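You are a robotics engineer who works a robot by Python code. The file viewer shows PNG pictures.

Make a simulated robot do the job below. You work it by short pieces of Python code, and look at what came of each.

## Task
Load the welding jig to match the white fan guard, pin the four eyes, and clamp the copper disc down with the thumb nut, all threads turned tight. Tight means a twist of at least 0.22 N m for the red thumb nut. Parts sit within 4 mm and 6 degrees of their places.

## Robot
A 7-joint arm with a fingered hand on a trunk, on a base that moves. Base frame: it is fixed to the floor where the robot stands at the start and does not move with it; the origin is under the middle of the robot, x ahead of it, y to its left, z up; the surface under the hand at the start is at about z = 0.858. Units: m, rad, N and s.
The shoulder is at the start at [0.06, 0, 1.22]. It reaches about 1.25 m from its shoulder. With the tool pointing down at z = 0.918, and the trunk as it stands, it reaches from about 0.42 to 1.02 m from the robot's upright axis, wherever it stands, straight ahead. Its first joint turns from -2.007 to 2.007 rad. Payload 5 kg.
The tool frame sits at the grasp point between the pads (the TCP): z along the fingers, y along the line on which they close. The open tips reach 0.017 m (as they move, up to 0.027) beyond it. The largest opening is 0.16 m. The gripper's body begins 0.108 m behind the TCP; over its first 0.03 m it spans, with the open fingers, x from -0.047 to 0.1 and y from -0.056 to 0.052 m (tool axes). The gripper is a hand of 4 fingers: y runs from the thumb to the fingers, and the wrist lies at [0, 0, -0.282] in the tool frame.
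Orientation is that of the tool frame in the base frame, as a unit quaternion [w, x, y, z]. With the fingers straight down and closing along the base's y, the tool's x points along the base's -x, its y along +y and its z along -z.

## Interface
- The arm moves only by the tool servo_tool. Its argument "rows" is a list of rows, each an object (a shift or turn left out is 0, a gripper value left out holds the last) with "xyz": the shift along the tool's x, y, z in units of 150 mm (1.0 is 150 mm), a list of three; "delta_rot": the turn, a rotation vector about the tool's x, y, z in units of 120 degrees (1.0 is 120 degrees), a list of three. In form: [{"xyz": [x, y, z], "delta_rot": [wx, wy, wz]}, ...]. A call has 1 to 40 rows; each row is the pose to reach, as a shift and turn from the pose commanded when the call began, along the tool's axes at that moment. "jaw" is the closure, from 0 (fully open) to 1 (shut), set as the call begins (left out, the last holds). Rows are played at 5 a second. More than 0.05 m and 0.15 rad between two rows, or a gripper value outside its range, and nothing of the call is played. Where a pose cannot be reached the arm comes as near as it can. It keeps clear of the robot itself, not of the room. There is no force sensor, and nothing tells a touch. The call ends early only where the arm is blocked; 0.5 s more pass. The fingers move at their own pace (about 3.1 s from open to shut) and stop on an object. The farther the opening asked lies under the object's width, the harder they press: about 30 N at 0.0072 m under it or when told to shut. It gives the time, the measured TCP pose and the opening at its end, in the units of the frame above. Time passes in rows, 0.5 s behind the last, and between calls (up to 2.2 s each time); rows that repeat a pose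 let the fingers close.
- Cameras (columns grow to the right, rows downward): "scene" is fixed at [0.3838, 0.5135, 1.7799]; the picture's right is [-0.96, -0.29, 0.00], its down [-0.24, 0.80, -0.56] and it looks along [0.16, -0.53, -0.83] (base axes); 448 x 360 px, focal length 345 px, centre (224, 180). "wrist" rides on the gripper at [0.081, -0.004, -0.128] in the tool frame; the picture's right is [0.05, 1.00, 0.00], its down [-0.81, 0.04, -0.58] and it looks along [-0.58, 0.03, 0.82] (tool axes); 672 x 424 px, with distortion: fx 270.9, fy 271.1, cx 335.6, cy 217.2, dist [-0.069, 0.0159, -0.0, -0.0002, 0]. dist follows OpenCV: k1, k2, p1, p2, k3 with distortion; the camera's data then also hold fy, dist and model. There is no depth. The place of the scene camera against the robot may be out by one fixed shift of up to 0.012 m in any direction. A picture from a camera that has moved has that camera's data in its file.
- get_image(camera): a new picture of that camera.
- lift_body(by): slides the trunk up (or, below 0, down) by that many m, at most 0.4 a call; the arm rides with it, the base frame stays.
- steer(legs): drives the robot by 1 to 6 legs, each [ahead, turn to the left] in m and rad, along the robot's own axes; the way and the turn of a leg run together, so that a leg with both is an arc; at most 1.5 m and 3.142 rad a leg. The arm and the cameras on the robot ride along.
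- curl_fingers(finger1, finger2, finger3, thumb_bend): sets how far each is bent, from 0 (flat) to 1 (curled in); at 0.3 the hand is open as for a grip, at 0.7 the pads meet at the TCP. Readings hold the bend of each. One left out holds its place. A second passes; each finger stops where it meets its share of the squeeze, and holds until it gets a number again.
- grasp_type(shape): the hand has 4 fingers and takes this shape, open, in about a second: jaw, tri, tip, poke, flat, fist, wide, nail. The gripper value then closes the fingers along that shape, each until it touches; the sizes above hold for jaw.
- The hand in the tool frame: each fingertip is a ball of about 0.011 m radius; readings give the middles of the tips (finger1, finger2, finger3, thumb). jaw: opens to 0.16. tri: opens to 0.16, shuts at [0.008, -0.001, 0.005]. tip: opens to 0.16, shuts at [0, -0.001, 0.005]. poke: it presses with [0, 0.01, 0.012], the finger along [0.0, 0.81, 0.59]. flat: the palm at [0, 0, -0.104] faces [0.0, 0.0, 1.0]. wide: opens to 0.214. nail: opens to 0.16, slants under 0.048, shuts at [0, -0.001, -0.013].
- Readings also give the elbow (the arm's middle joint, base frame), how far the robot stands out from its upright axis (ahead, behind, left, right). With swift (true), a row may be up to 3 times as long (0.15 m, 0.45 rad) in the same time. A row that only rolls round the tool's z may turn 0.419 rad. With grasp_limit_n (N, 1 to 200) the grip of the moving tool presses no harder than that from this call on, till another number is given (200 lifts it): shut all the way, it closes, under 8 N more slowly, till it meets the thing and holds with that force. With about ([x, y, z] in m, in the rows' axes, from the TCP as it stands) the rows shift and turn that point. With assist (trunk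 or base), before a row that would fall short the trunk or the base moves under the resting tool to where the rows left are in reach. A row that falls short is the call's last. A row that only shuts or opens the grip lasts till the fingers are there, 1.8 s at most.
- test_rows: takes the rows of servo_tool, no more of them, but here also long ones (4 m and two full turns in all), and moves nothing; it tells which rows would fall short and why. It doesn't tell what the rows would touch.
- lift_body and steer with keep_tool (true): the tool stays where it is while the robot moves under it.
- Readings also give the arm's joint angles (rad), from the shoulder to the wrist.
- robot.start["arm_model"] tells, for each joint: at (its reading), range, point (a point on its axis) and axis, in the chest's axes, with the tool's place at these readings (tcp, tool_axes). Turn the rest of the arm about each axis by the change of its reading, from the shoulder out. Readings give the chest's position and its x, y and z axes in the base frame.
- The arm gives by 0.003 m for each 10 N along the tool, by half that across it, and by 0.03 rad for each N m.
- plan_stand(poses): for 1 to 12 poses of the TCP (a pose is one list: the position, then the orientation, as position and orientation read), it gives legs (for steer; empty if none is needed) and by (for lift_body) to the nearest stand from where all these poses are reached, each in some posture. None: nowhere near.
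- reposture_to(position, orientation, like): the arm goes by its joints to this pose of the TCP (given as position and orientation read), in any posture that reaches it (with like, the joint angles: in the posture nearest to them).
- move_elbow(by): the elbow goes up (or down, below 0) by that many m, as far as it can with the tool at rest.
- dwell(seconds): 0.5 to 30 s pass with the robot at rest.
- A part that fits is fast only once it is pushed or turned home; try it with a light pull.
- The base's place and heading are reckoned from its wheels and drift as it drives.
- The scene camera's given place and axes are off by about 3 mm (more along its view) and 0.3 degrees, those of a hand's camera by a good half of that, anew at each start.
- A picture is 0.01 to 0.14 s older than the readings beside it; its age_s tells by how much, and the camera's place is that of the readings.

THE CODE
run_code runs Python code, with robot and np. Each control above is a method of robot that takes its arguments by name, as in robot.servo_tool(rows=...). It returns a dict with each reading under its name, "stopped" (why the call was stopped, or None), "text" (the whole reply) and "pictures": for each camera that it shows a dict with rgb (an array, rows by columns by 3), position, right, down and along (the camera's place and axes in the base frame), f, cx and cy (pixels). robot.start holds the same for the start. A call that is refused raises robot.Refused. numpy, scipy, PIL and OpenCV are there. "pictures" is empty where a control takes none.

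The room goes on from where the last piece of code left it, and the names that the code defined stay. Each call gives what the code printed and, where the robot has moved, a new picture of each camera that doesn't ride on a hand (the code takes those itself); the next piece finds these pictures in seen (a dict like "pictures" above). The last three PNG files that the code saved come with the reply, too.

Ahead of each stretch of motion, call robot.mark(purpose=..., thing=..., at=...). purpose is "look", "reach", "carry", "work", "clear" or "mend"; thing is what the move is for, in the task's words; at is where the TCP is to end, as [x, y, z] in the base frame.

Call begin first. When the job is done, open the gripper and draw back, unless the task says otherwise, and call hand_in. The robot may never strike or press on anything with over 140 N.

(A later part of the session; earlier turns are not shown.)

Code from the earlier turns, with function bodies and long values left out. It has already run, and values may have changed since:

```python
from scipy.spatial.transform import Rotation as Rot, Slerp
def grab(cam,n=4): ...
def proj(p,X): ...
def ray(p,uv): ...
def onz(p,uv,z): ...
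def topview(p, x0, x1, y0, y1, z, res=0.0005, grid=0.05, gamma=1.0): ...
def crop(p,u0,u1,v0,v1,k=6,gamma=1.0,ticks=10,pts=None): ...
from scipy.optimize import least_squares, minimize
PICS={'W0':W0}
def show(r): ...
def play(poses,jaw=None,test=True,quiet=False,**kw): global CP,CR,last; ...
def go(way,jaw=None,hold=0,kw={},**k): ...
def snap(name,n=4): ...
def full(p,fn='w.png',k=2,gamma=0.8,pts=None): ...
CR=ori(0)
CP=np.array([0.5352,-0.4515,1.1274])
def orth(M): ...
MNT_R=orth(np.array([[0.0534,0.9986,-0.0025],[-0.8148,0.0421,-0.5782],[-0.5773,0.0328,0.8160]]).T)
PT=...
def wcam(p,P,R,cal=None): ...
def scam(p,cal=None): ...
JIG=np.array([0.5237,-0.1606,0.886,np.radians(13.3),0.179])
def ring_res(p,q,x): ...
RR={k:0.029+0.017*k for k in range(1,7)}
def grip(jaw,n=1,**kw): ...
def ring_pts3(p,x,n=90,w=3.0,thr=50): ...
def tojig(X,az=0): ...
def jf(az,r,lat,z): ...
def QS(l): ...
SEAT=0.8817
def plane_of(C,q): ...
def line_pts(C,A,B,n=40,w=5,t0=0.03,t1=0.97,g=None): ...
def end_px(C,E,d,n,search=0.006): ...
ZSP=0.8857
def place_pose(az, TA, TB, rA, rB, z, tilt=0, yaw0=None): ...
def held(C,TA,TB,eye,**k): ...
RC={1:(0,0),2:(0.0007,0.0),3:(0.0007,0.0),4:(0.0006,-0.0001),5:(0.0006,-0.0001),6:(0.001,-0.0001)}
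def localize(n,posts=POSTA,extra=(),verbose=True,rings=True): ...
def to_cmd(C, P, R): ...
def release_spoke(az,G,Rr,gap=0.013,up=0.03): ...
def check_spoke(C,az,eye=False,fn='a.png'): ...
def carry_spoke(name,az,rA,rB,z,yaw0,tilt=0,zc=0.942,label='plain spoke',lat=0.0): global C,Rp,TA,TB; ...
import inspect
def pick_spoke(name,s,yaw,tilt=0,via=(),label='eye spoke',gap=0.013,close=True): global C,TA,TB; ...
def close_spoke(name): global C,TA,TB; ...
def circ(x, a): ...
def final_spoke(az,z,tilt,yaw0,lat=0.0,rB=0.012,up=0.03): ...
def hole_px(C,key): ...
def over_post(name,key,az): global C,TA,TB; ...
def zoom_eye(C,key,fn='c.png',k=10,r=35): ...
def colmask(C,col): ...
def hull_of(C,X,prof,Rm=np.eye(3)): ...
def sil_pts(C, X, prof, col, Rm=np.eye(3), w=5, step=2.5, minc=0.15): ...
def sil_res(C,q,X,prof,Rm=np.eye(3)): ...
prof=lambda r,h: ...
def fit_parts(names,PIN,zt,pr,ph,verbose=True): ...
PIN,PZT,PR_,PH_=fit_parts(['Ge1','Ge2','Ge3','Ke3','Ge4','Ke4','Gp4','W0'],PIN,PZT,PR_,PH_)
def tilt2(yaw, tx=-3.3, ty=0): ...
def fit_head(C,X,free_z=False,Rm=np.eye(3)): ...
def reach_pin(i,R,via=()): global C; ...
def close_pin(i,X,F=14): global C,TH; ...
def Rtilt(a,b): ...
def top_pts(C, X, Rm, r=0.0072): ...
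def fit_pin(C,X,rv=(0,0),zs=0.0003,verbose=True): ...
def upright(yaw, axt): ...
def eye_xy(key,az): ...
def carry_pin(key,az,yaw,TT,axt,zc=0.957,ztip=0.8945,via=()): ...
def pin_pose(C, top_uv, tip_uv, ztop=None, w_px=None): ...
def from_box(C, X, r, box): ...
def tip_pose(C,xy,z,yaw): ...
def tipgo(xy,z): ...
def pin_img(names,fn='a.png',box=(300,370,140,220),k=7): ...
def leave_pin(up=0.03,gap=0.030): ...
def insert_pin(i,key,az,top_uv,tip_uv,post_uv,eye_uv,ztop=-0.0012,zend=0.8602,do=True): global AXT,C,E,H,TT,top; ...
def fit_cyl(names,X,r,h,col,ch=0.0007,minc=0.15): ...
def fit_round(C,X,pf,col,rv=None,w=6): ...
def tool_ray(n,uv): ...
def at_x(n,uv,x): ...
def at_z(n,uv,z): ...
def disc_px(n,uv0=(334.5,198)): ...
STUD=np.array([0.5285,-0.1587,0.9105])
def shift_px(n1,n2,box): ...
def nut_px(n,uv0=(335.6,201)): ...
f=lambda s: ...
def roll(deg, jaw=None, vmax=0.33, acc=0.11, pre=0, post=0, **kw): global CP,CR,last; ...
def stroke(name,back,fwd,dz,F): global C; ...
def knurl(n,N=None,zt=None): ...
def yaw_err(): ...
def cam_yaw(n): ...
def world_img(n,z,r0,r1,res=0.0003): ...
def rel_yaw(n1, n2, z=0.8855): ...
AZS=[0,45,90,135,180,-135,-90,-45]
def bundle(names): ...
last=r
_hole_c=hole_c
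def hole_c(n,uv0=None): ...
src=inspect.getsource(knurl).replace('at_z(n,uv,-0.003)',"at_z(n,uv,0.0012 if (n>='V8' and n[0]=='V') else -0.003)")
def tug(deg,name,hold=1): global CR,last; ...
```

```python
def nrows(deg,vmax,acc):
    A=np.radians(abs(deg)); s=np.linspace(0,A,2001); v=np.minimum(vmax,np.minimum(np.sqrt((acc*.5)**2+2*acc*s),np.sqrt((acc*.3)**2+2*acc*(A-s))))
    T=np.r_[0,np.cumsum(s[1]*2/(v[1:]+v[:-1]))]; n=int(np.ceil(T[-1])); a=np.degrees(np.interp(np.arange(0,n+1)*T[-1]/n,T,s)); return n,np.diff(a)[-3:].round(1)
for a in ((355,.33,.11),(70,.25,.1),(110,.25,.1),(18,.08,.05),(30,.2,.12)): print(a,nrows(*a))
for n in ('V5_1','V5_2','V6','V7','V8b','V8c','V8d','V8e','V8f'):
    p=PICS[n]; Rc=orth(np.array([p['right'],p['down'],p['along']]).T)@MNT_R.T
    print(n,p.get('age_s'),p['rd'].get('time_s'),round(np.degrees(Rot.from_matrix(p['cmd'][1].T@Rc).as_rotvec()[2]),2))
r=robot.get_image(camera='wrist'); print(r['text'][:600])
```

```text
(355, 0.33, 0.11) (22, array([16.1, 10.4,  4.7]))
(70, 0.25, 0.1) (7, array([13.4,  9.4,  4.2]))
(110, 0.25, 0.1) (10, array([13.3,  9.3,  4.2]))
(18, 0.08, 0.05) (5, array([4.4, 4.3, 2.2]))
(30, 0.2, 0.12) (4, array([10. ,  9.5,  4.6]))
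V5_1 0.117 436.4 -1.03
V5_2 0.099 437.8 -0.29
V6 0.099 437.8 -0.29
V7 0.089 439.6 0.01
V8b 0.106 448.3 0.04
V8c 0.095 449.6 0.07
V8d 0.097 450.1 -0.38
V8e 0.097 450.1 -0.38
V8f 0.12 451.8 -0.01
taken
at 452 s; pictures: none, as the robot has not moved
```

```python
robot.mark(purpose='work',thing='red thumb nut',at=CP.tolist())
play([(CP-[0,0,0.0005],CR.copy())]*3,jaw=1.0,grasp_limit_n=200,test=False)
p=snap('V9a',3)
tug(10,'V9b',hold=5)
B_=bundle(['V8','V8f','V9a','V9b']); pin_img(['V9a','V9b'],box=(280,390,135,240),k=7)
```

```text
t 454.2 pos [0.5277, -0.1599, 0.9156] cmd [ 0.529  -0.1583  0.9142] rot err deg [-0.07  0.41  0.25] gap 0.0285 stopped None
   q [-0.593, 1.033, -1.155, 2.239, 1.325, 0.941, 1.744] chest z 1.2191 bend [0.23, 0.63, 0.2, 0.63] tips [[0.0295, 0.1004, 0.0026], [-0.0002, 0.0231, 0.0056], [-0.0304, 0.1038, 0.0005], [-0.0005, -0.0258, 0.0029]]
t 455.5 pos [0.5285, -0.1583, 0.9146] cmd [ 0.529  -0.1583  0.9142] rot err deg [-0.03  0.41  0.66] gap 0.0286 stopped None
   q [-0.604, 1.052, -1.171, 2.241, 1.344, 0.963, 1.897] chest z 1.2197 bend [0.27, 0.63, 0.23, 0.63] tips [[0.0295, 0.0959, 0.0046], [-0.0002, 0.0231, 0.0056], [-0.0308, 0.0981, 0.0038], [-0.0005, -0.0258, 0.0029]]
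V8 true-cmd rot [ 0.02 -0.07 -0.22] reading -0.18 P [ 0.5281 -0.1587  0.9156] spokes {0: 42, 2: 27, 3: 41, 5: 7, 7: 19} nut phase (cw) 10.2 0.22
V8f true-cmd rot [ 0.3  -0.15 -0.36] reading -0.25 P [ 0.5287 -0.1588  0.9141] spokes {0: 8, 1: 28, 2: 40, 4: 15, 5: 11, 6: 20, 7: 8} nut phase (cw) 11.9 0.14
V9a true-cmd rot [-0.48 -0.08 -0.46] reading -0.25 P [ 0.5285 -0.1588  0.9145] spokes {0: 10, 1: 29, 2: 42, 4: 16, 5: 12, 6: 13, 7: 10} nut phase (cw) 0.0 0.14
V9b true-cmd rot [-0.34 -0.19 -1.13] reading -0.66 P [ 0.5289 -0.1581  0.9147] spokes {1: 33, 2: 34, 4: 29, 5: 13, 6: 19, 7: 8} nut phase (cw) 1.9 0.19
[[-0.0, 0.9], [-0.7, -1.5], [-0.4, -1.3], [-0.3, -1.4], [0.7, -0.6], [0.4, -0.5], [0.4, 1.3], [0.3, -0.1]]
at 456 s; pictures: scene, a.png
```

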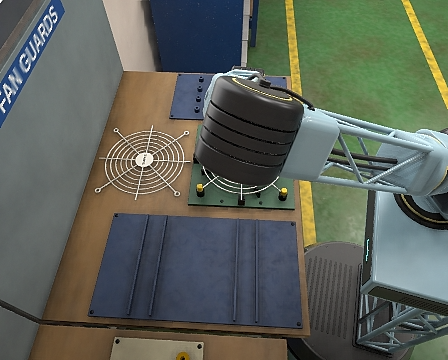

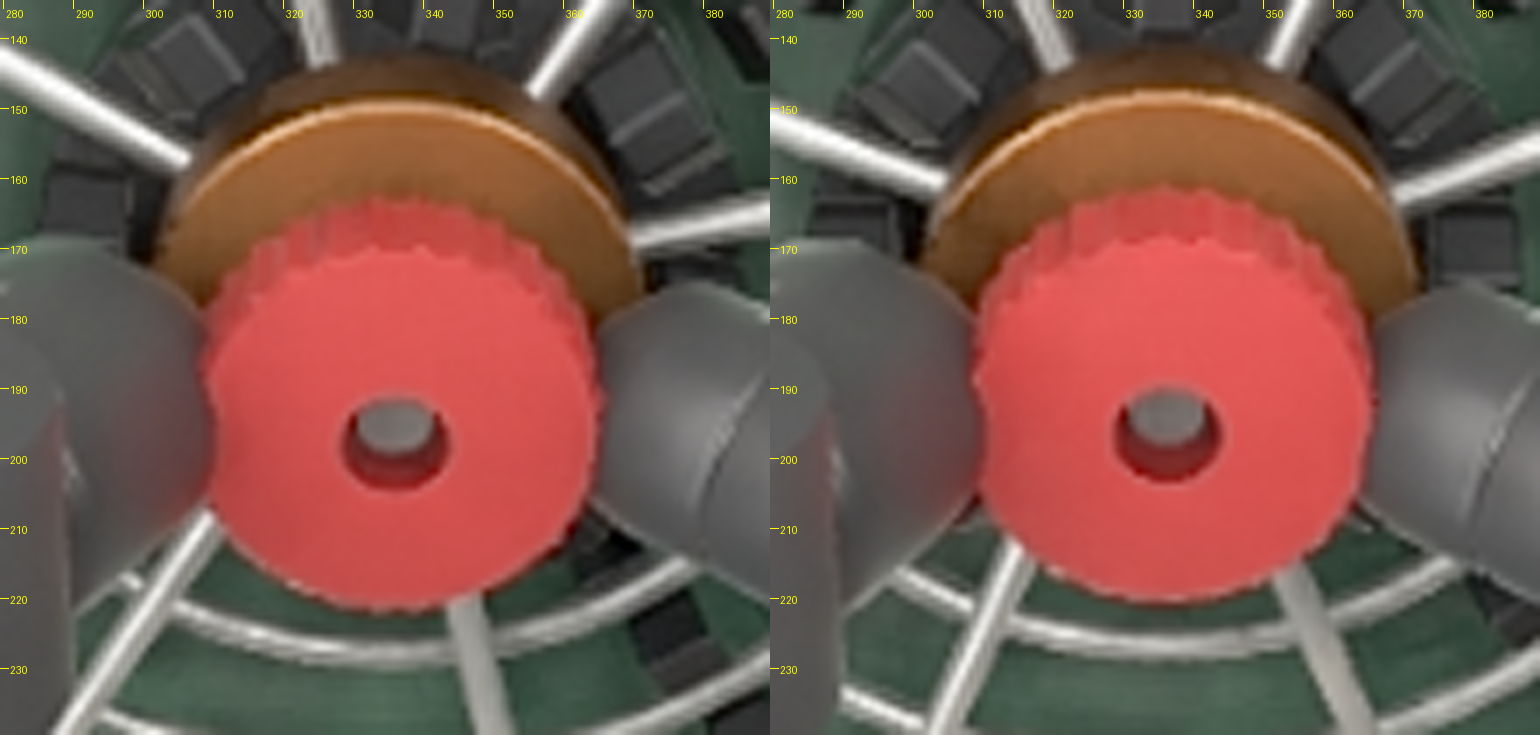

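```python
tug(10,'V9c',hold=4)
robot.mark(purpose='clear',thing='red thumb nut',at=(CP+[0,0,0.12]).tolist())
grip(1-0.055/0.16,n=1)
p=snap('V9d',3)
B_=bundle(['V8','V8f','V9a','V9b','V9c','V9d']); pin_img(['V9c','V9d'],box=(280,390,135,240),k=7)
```

```text
t 456.6 pos [0.531, -0.157, 0.9155] cmd [ 0.529  -0.1583  0.9142] rot err deg [0.19 0.54 0.98] gap 0.0286 stopped None
   q [-0.607, 1.061, -1.178, 2.238, 1.344, 0.976, 2.075] chest z 1.2197 bend [0.27, 0.63, 0.23, 0.63] tips [[0.0295, 0.0959, 0.0046], [-0.0002, 0.0231, 0.0056], [-0.0308, 0.0981, 0.0038], [-0.0005, -0.0258, 0.0029]]
t 458.2 pos [0.5289, -0.1578, 0.9145] cmd [ 0.529  -0.1583  0.9142] rot err deg [-0.1  -0.06  0.16] gap 0.0561 stopped None
   q [-0.607, 1.059, -1.176, 2.246, 1.363, 0.967, 2.07] chest z 1.2197 bend [0.02, 0.56, 0.02, 0.56] tips [[0.0301, 0.1228, -0.0126], [-0.0002, 0.0394, 0.0059], [-0.0295, 0.1244, -0.0135], [0.0002, -0.0393, 0.0036]]
V8 true-cmd rot [ 0.02 -0.04 -0.24] reading -0.18 P [ 0.5281 -0.1587  0.9156] spokes {0: 42, 2: 27, 3: 41, 5: 7, 7: 19} nut phase (cw) 10.2 0.22
V8f true-cmd rot [ 0.3  -0.13 -0.33] reading -0.25 P [ 0.5287 -0.1588  0.9142] spokes {0: 8, 1: 28, 2: 40, 4: 15, 5: 11, 6: 20, 7: 8} nut phase (cw) 11.9 0.14
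V9a true-cmd rot [-0.49 -0.05 -0.43] reading -0.25 P [ 0.5285 -0.1588  0.9145] spokes {0: 10, 1: 29, 2: 42, 4: 16, 5: 12, 6: 13, 7: 10} nut phase (cw) 0.0 0.14
V9b true-cmd rot [-0.33 -0.18 -1.09] reading -0.66 P [ 0.5289 -0.1581  0.9147] spokes {1: 33, 2: 34, 4: 29, 5: 13, 6: 19, 7: 8} nut phase (cw) 2.0 0.19
V9c true-cmd rot [-0.65 -0.14 -1.13] reading -0.98 P [ 0.5296 -0.1568  0.9149] spokes {1: 39, 2: 32, 3: 11, 4: 41, 5: 6, 6: 14, 7: 6} nut phase (cw) 8.0 0.06
V9d true-cmd rot [ 0.06 -0.19 -0.32] reading -0.16 P [ 0.5292 -0.1582  0.9138] spokes {1: 41, 2: 32, 3: 10, 4: 41, 6: 10, 7: 8} nut phase (cw) 2.9 0.18
[[0.0, 0.9], [-0.8, -1.5], [-0.4, -1.3], [-0.1, -1.3], [0.7, -0.7], [0.3, -0.6], [0.4, 1.3], [0.2, -0.1]]
at 458 s; pictures: scene, a.png
```

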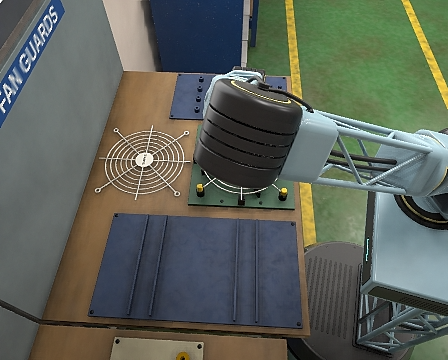

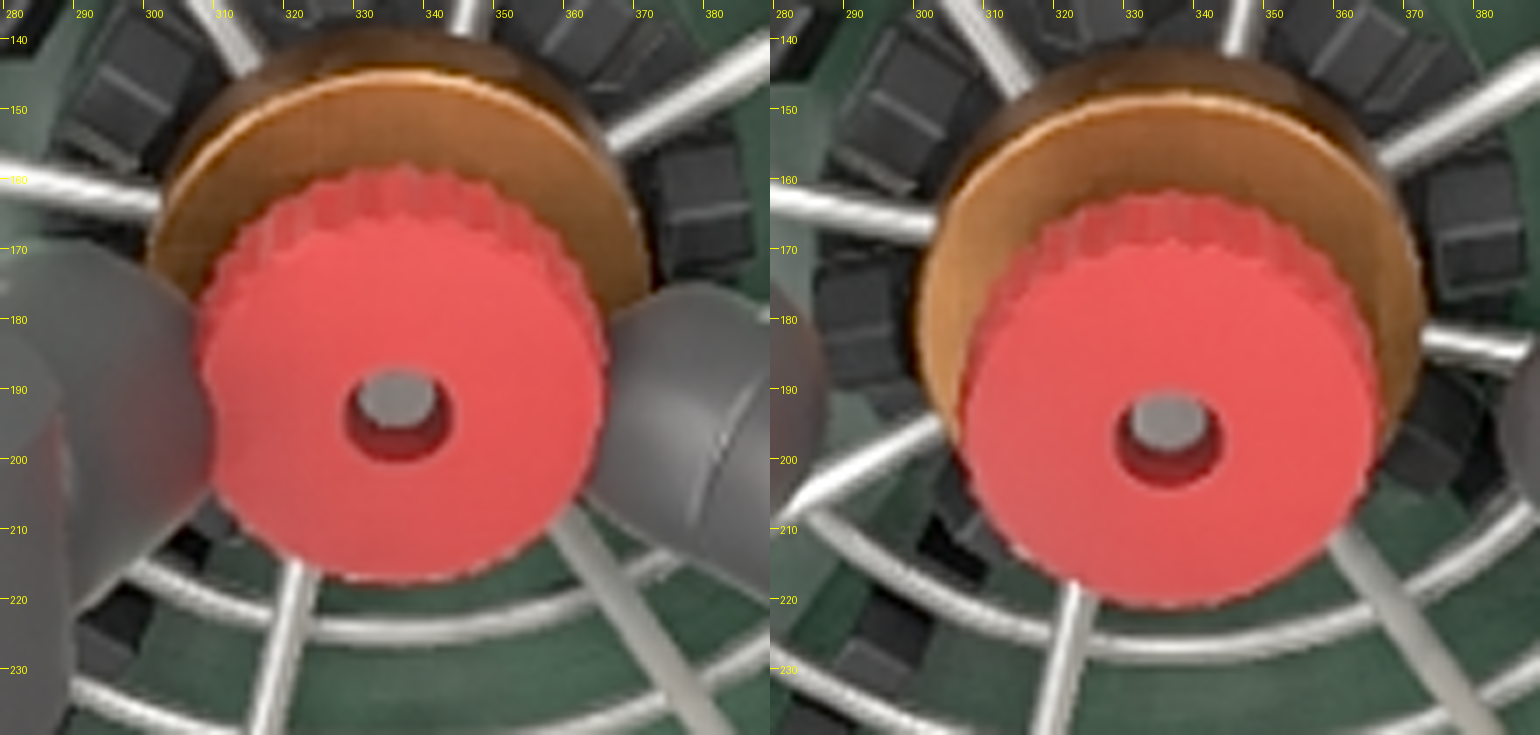

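```python
Gf=CP+[0,0,0.16]+CR[:,0]*0.02
robot.mark(purpose='clear',thing='red thumb nut',at=Gf.tolist())
go([(CP+[0,0,0.04],CR.copy(),0.02),(Gf,CR.copy(),0.035)],jaw=0.0,acc=0.01,hold=1)
p=snap('F1',5); C=localize('F1',posts=[]); full(C,'a.png',gamma=0.7)
topview(C,0.33,0.73,-0.36,0.04,0.8855,res=0.00035,grid=0,gamma=0.7).save('b.png')
```

```text
t 460.3 pos [0.5215, -0.1781, 1.0751] cmd [ 0.5212 -0.1767  1.0742] rot err deg [ 0.03 -0.25  0.16] gap 0.1599 stopped None
   q [-0.73, 0.894, -1.496, 2.204, 1.031, 1.138, 2.213] chest z 1.2189 bend [0.02, 0.3, 0.01, 0.3] tips [[0.0301, 0.1228, -0.0126], [-0.0003, 0.0893, 0.0066], [-0.0302, 0.1243, -0.0151], [0.0004, -0.0921, 0.0035]]
loc F1 posts 0 ring pts 224 d [-0.4  0.5 -1.1  0.4  0.5  0.1] res [] true-cmd [-0.2 -0.3 -0.1]
at 460 s; pictures: scene, a.png, b.png
```

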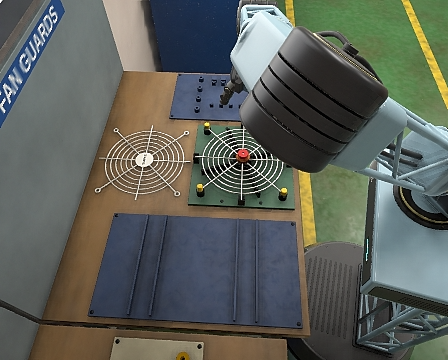

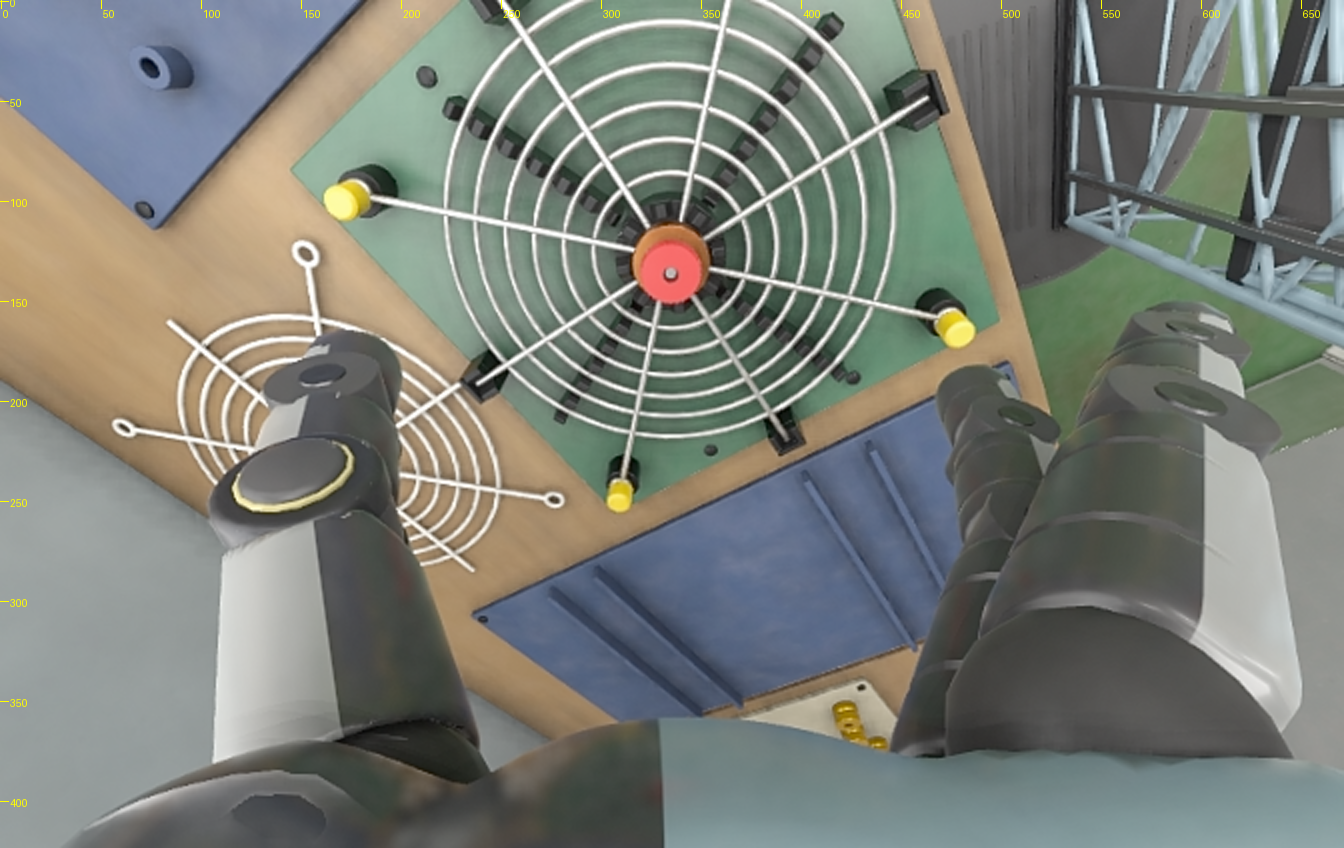

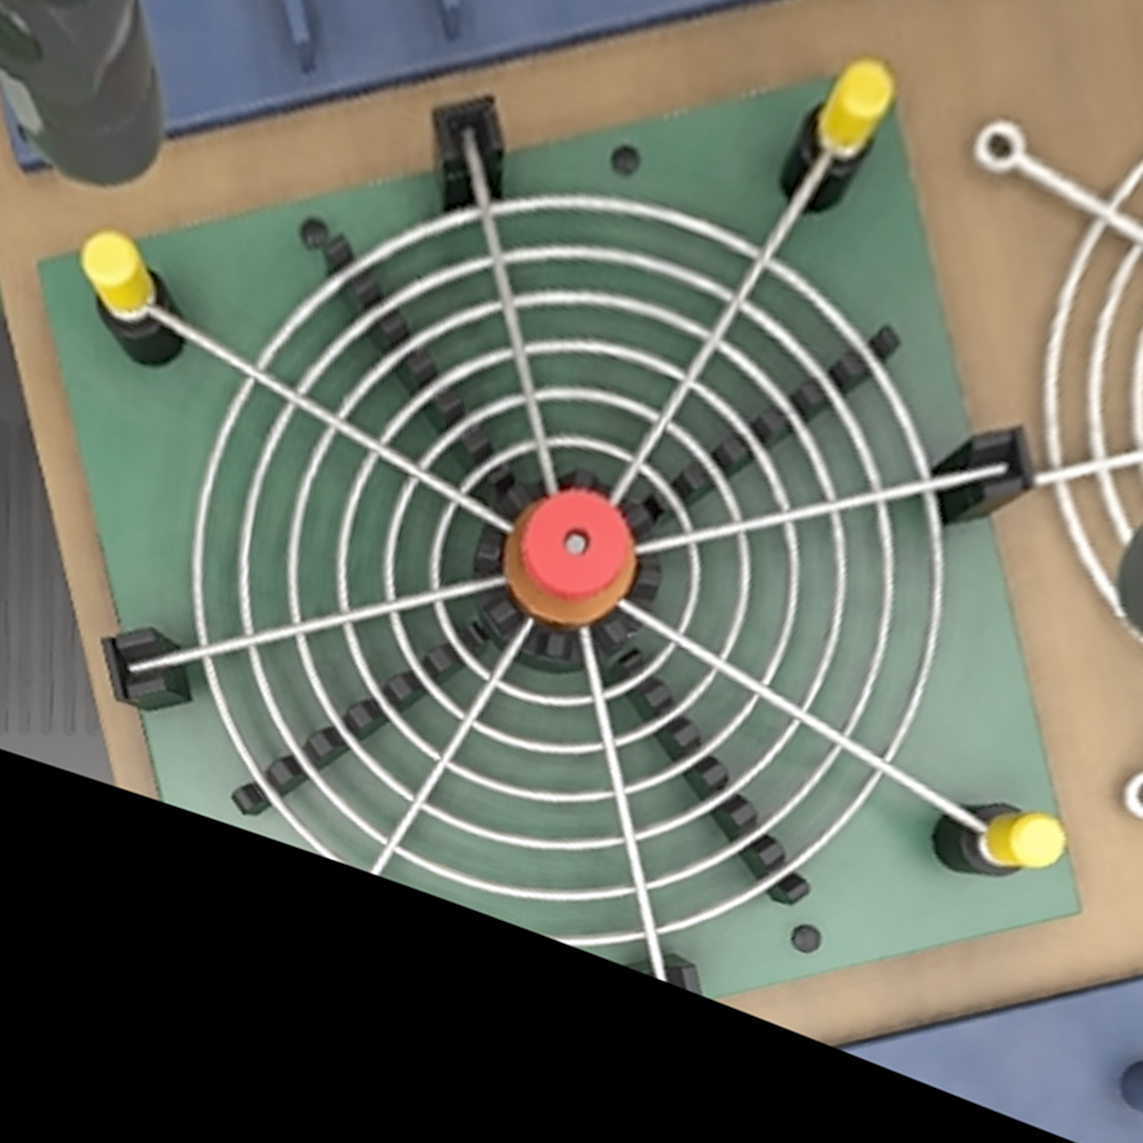

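```python
names=['V8','V8f','V9b','V9d','F1']; B_=bundle(names); Cs={n:wcam(PICS[n],*B_[n]) for n in names}
for n in names: Cs[n]['P'],Cs[n]['R']=B_[n]
for az in AZS:
    ob=[]
    for n,c in Cs.items():
        try: q=line_pts(c,jf(az,0.162 if az%90 else 0.15,0,ZSP),jf(az,0.036,0,ZSP),w=8 if n!='F1' else 4,t0=0.0,n=80)
        except Exception: q=[]
        if len(q)>=6: ob.append((c,np.array(q)))
    def f(x):
        a,b=jf(az,0.156,x[0],ZSP+x[1]),jf(az,0.03,x[2],ZSP+x[3]); r=[x/0.004]
        for c,q in ob: nn=np.cross(a-c['position'],b-c['position']); nn/=np.linalg.norm(nn); r.append(ray(c,q)@nn*c['f']/0.8)
        return np.concatenate(r)
    s=least_squares(f,np.zeros(4),x_scale=1e-3,loss='soft_l1'); sd=np.sqrt(np.diag(np.linalg.inv(s.jac.T@s.jac)))
    print('spoke',az,'views',len(ob),'outer lat,dz',(s.x[:2]*1e3).round(1),'inner lat,dz',(s.x[2:]*1e3).round(1),'sd',(sd*1e3).round(1))
c=Cs['F1']
for az in (0,90,180):
    d=jf(az,1,0,0)-jf(az,0,0,0); A=jf(az,0.156,0,ZSP); q=line_pts(c,jf(az,0.15,0,ZSP),jf(az,0.036,0,ZSP),w=4,t0=0,n=60); nrm,e=plane_of(c,q); uv=end_px(c,A,d,nrm); print('end',az,None if uv is None else tojig(onz(c,uv,ZSP),az))
for j in RC:
    x0=np.r_[JIG[:2]+RC[j],SEAT,RR[j],0,0]; ob=[(cc,ring_pts3(cc,x0,n=90,w=3)) for cc in Cs.values()]; ob=[o for o in ob if len(o[1])]
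    s=least_squares(lambda d:np.concatenate([ring_res(cc,q,x0+[d[0],d[1],d[2],0,d[3],d[4]]) for cc,q in ob]),np.zeros(5),x_scale=1e-3,loss='soft_l1')
    print('ring',j,'r',round(RR[j],3),'centre off mm',((x0[:2]+s.x[:2]-STUD[:2])*1e3).round(1),'dz',round(s.x[2]*1e3,1),'tilt deg',np.degrees(s.x[3:]).round(1))
for key in ('post_fl','post_nl','post_nr','post_fr'):
    X0=np.r_[PT[key][:2],0.9057]; ob=[]
    for n,cc in Cs.items():
        if (X0-cc['position'])@cc['along']>0.05 and 5<proj(cc,X0)[0]<667 and 0<proj(cc,X0)[1]<350:
            q=sil_pts(cc,X0,prof(PR_,PH_),'y',w=5,step=2)
            if len(q)>10: ob.append((cc,q))
    if ob:
        s=least_squares(lambda d:np.concatenate([sil_res(cc,q,X0+d,prof(PR_,PH_)) for cc,q in ob]+[d/0.004]),np.zeros(3),x_scale=1e-3,loss='cauchy'); print(key,'views',len(ob),'pin off mm',(s.x*1e3).round(1))
    else: print(key,'not in these views')
S=scam(grab('scene',4)); crop(S,90,320,60,225,k=6,gamma=0.8,ticks=0).save('a.png')
```

```text
V8 true-cmd rot [-0.   -0.07 -0.25] reading -0.18 P [ 0.5281 -0.1587  0.9156] spokes {0: 42, 2: 27, 3: 41, 5: 7, 7: 19} nut phase (cw) 10.2 0.22
V8f true-cmd rot [ 0.29 -0.12 -0.33] reading -0.25 P [ 0.5287 -0.1588  0.9142] spokes {0: 8, 1: 28, 2: 40, 4: 15, 5: 11, 6: 20, 7: 8} nut phase (cw) 11.9 0.14
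V9b true-cmd rot [-0.34 -0.15 -1.09] reading -0.66 P [ 0.5289 -0.1581  0.9147] spokes {1: 33, 2: 34, 4: 29, 5: 13, 6: 19, 7: 8} nut phase (cw) 2.0 0.19
V9d true-cmd rot [ 0.09 -0.16 -0.3 ] reading -0.16 P [ 0.5292 -0.1581  0.9139] spokes {1: 41, 2: 32, 3: 10, 4: 41, 6: 10, 7: 8} nut phase (cw) 2.9 0.18
F1 true-cmd rot [ 0.02 -0.38 -0.36] reading -0.16 P [ 0.5214 -0.1779  1.0734] spokes {0: 34, 1: 48, 2: 35, 3: 40, 4: 40, 5: 22, 6: 39, 7: 38} nut phase (cw) 7.5 0.24
[[-0.0, 0.8], [-0.8, -1.6], [-0.4, -1.4], [-0.0, -1.3], [0.6, -0.7], [0.3, -0.6], [0.3, 1.3], [0.3, -0.1]]
spoke 0 views 3 outer lat,dz [ 0.1 -0.4] inner lat,dz [0.6 0.3] sd [0.8 1.9 0.8 1.9]
spoke 45 views 4 outer lat,dz [-0.9  0.5] inner lat,dz [-1.6  0.3] sd [0.2 1.6 0.3 1.5]
spoke 90 views 5 outer lat,dz [-0.4 -0.1] inner lat,dz [-1.3  0.1] sd [0.2 0.8 0.1 0.6]
spoke 135 views 3 outer lat,dz [-0.  -0.2] inner lat,dz [-1.5 -0.7] sd [0.4 1.3 0.5 2. ]
spoke 180 views 4 outer lat,dz [0.8 0.2] inner lat,dz [-1.  -0.7] sd [0.8 1.9 0.7 1.5]
spoke -135 views 4 outer lat,dz [0.4 0.4] inner lat,dz [-0.7 -0.3] sd [0.6 2.1 0.4 1.5]
spoke -90 views 4 outer lat,dz [0.3 0.2] inner lat,dz [ 1.3 -0.2] sd [0.6 3.4 0.4 2.1]
spoke -45 views 3 outer lat,dz [0.  1.2] inner lat,dz [-0.1 -0. ] sd [1.  3.  0.4 1.6]
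end 0 [ 0.1574 -0.      0.8857]
end 90 [ 1.563e-01 -4.000e-04  8.857e-01]
end 180 [1.562e-01 7.000e-04 8.857e-01]
ring 1 r 0.046 centre off mm [-0.6 -0.3] dz 0.3 tilt deg [ 0.1 -0.1]
ring 2 r 0.063 centre off mm [ 0. -0.] dz 0.1 tilt deg [ 0.1 -0.2]
ring 3 r 0.08 centre off mm [ 0.3 -0.1] dz 0.1 tilt deg [-0.  -0.1]
ring 4 r 0.097 centre off mm [-0.2 -0. ] dz 0.0 tilt deg [-0.  -0.2]
ring 5 r 0.114 centre off mm [-0.3 -0.9] dz -0.0 tilt deg [ 0.  -0.1]
ring 6 r 0.131 centre off mm [ 0.1 -0.2] dz -0.0 tilt deg [ 0.1 -0.1]
post_fl views 5 pin off mm [ 0.4 -0.   0.9]
post_nl views 2 pin off mm [-1.2  0.3  0.3]
post_nr not in these views
post_fr views 2 pin off mm [ 1.6  0.7 -0.3]
at 460 s; pictures: a.png
```

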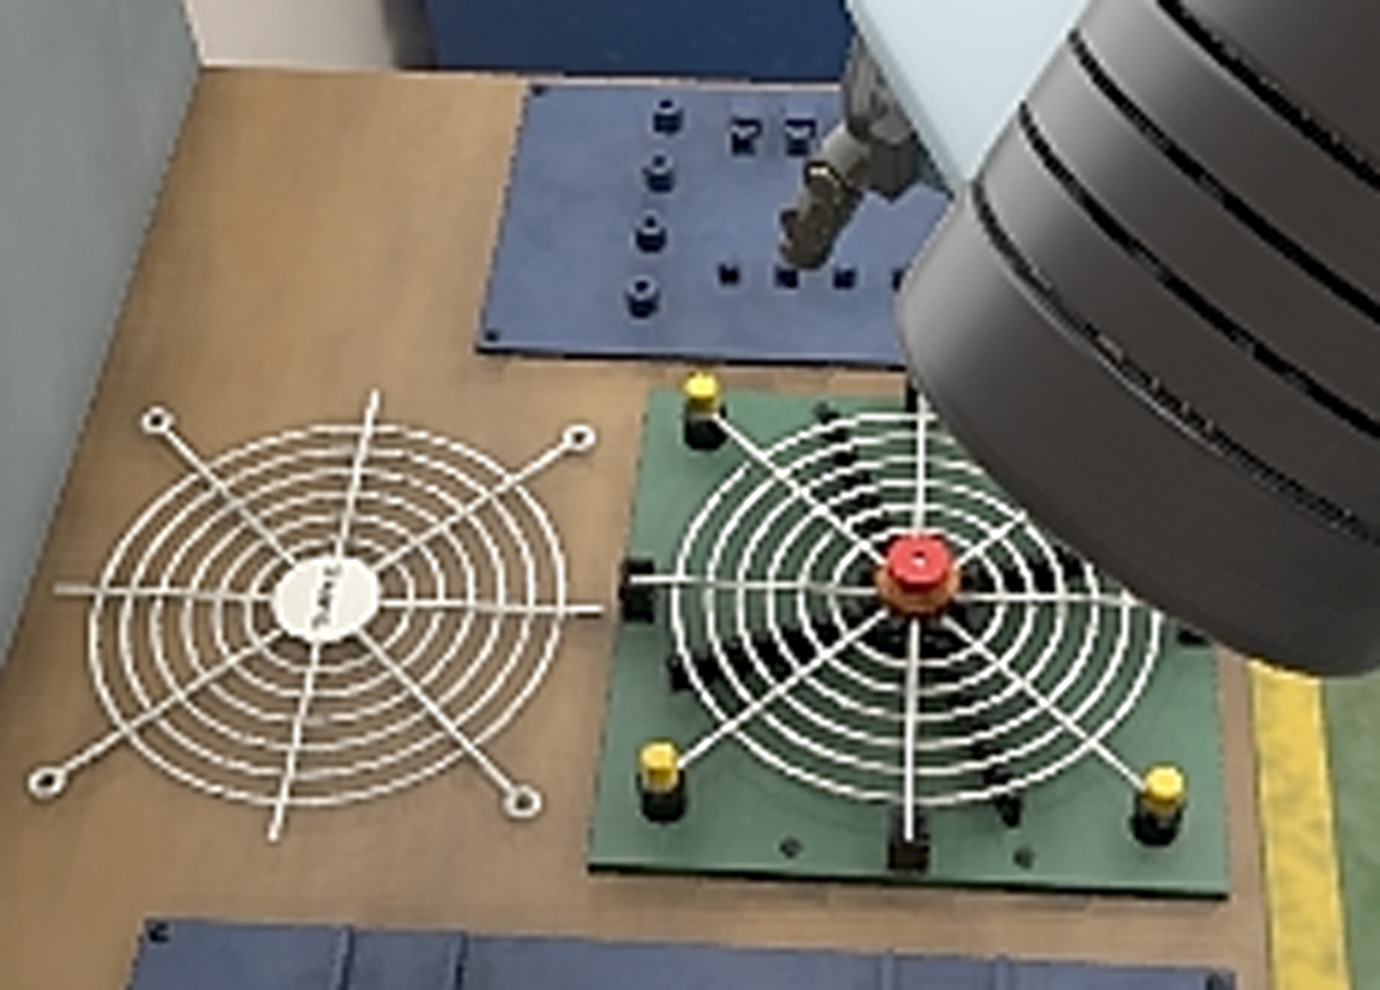

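Request:
hand_in()

```text
Handed in.
```

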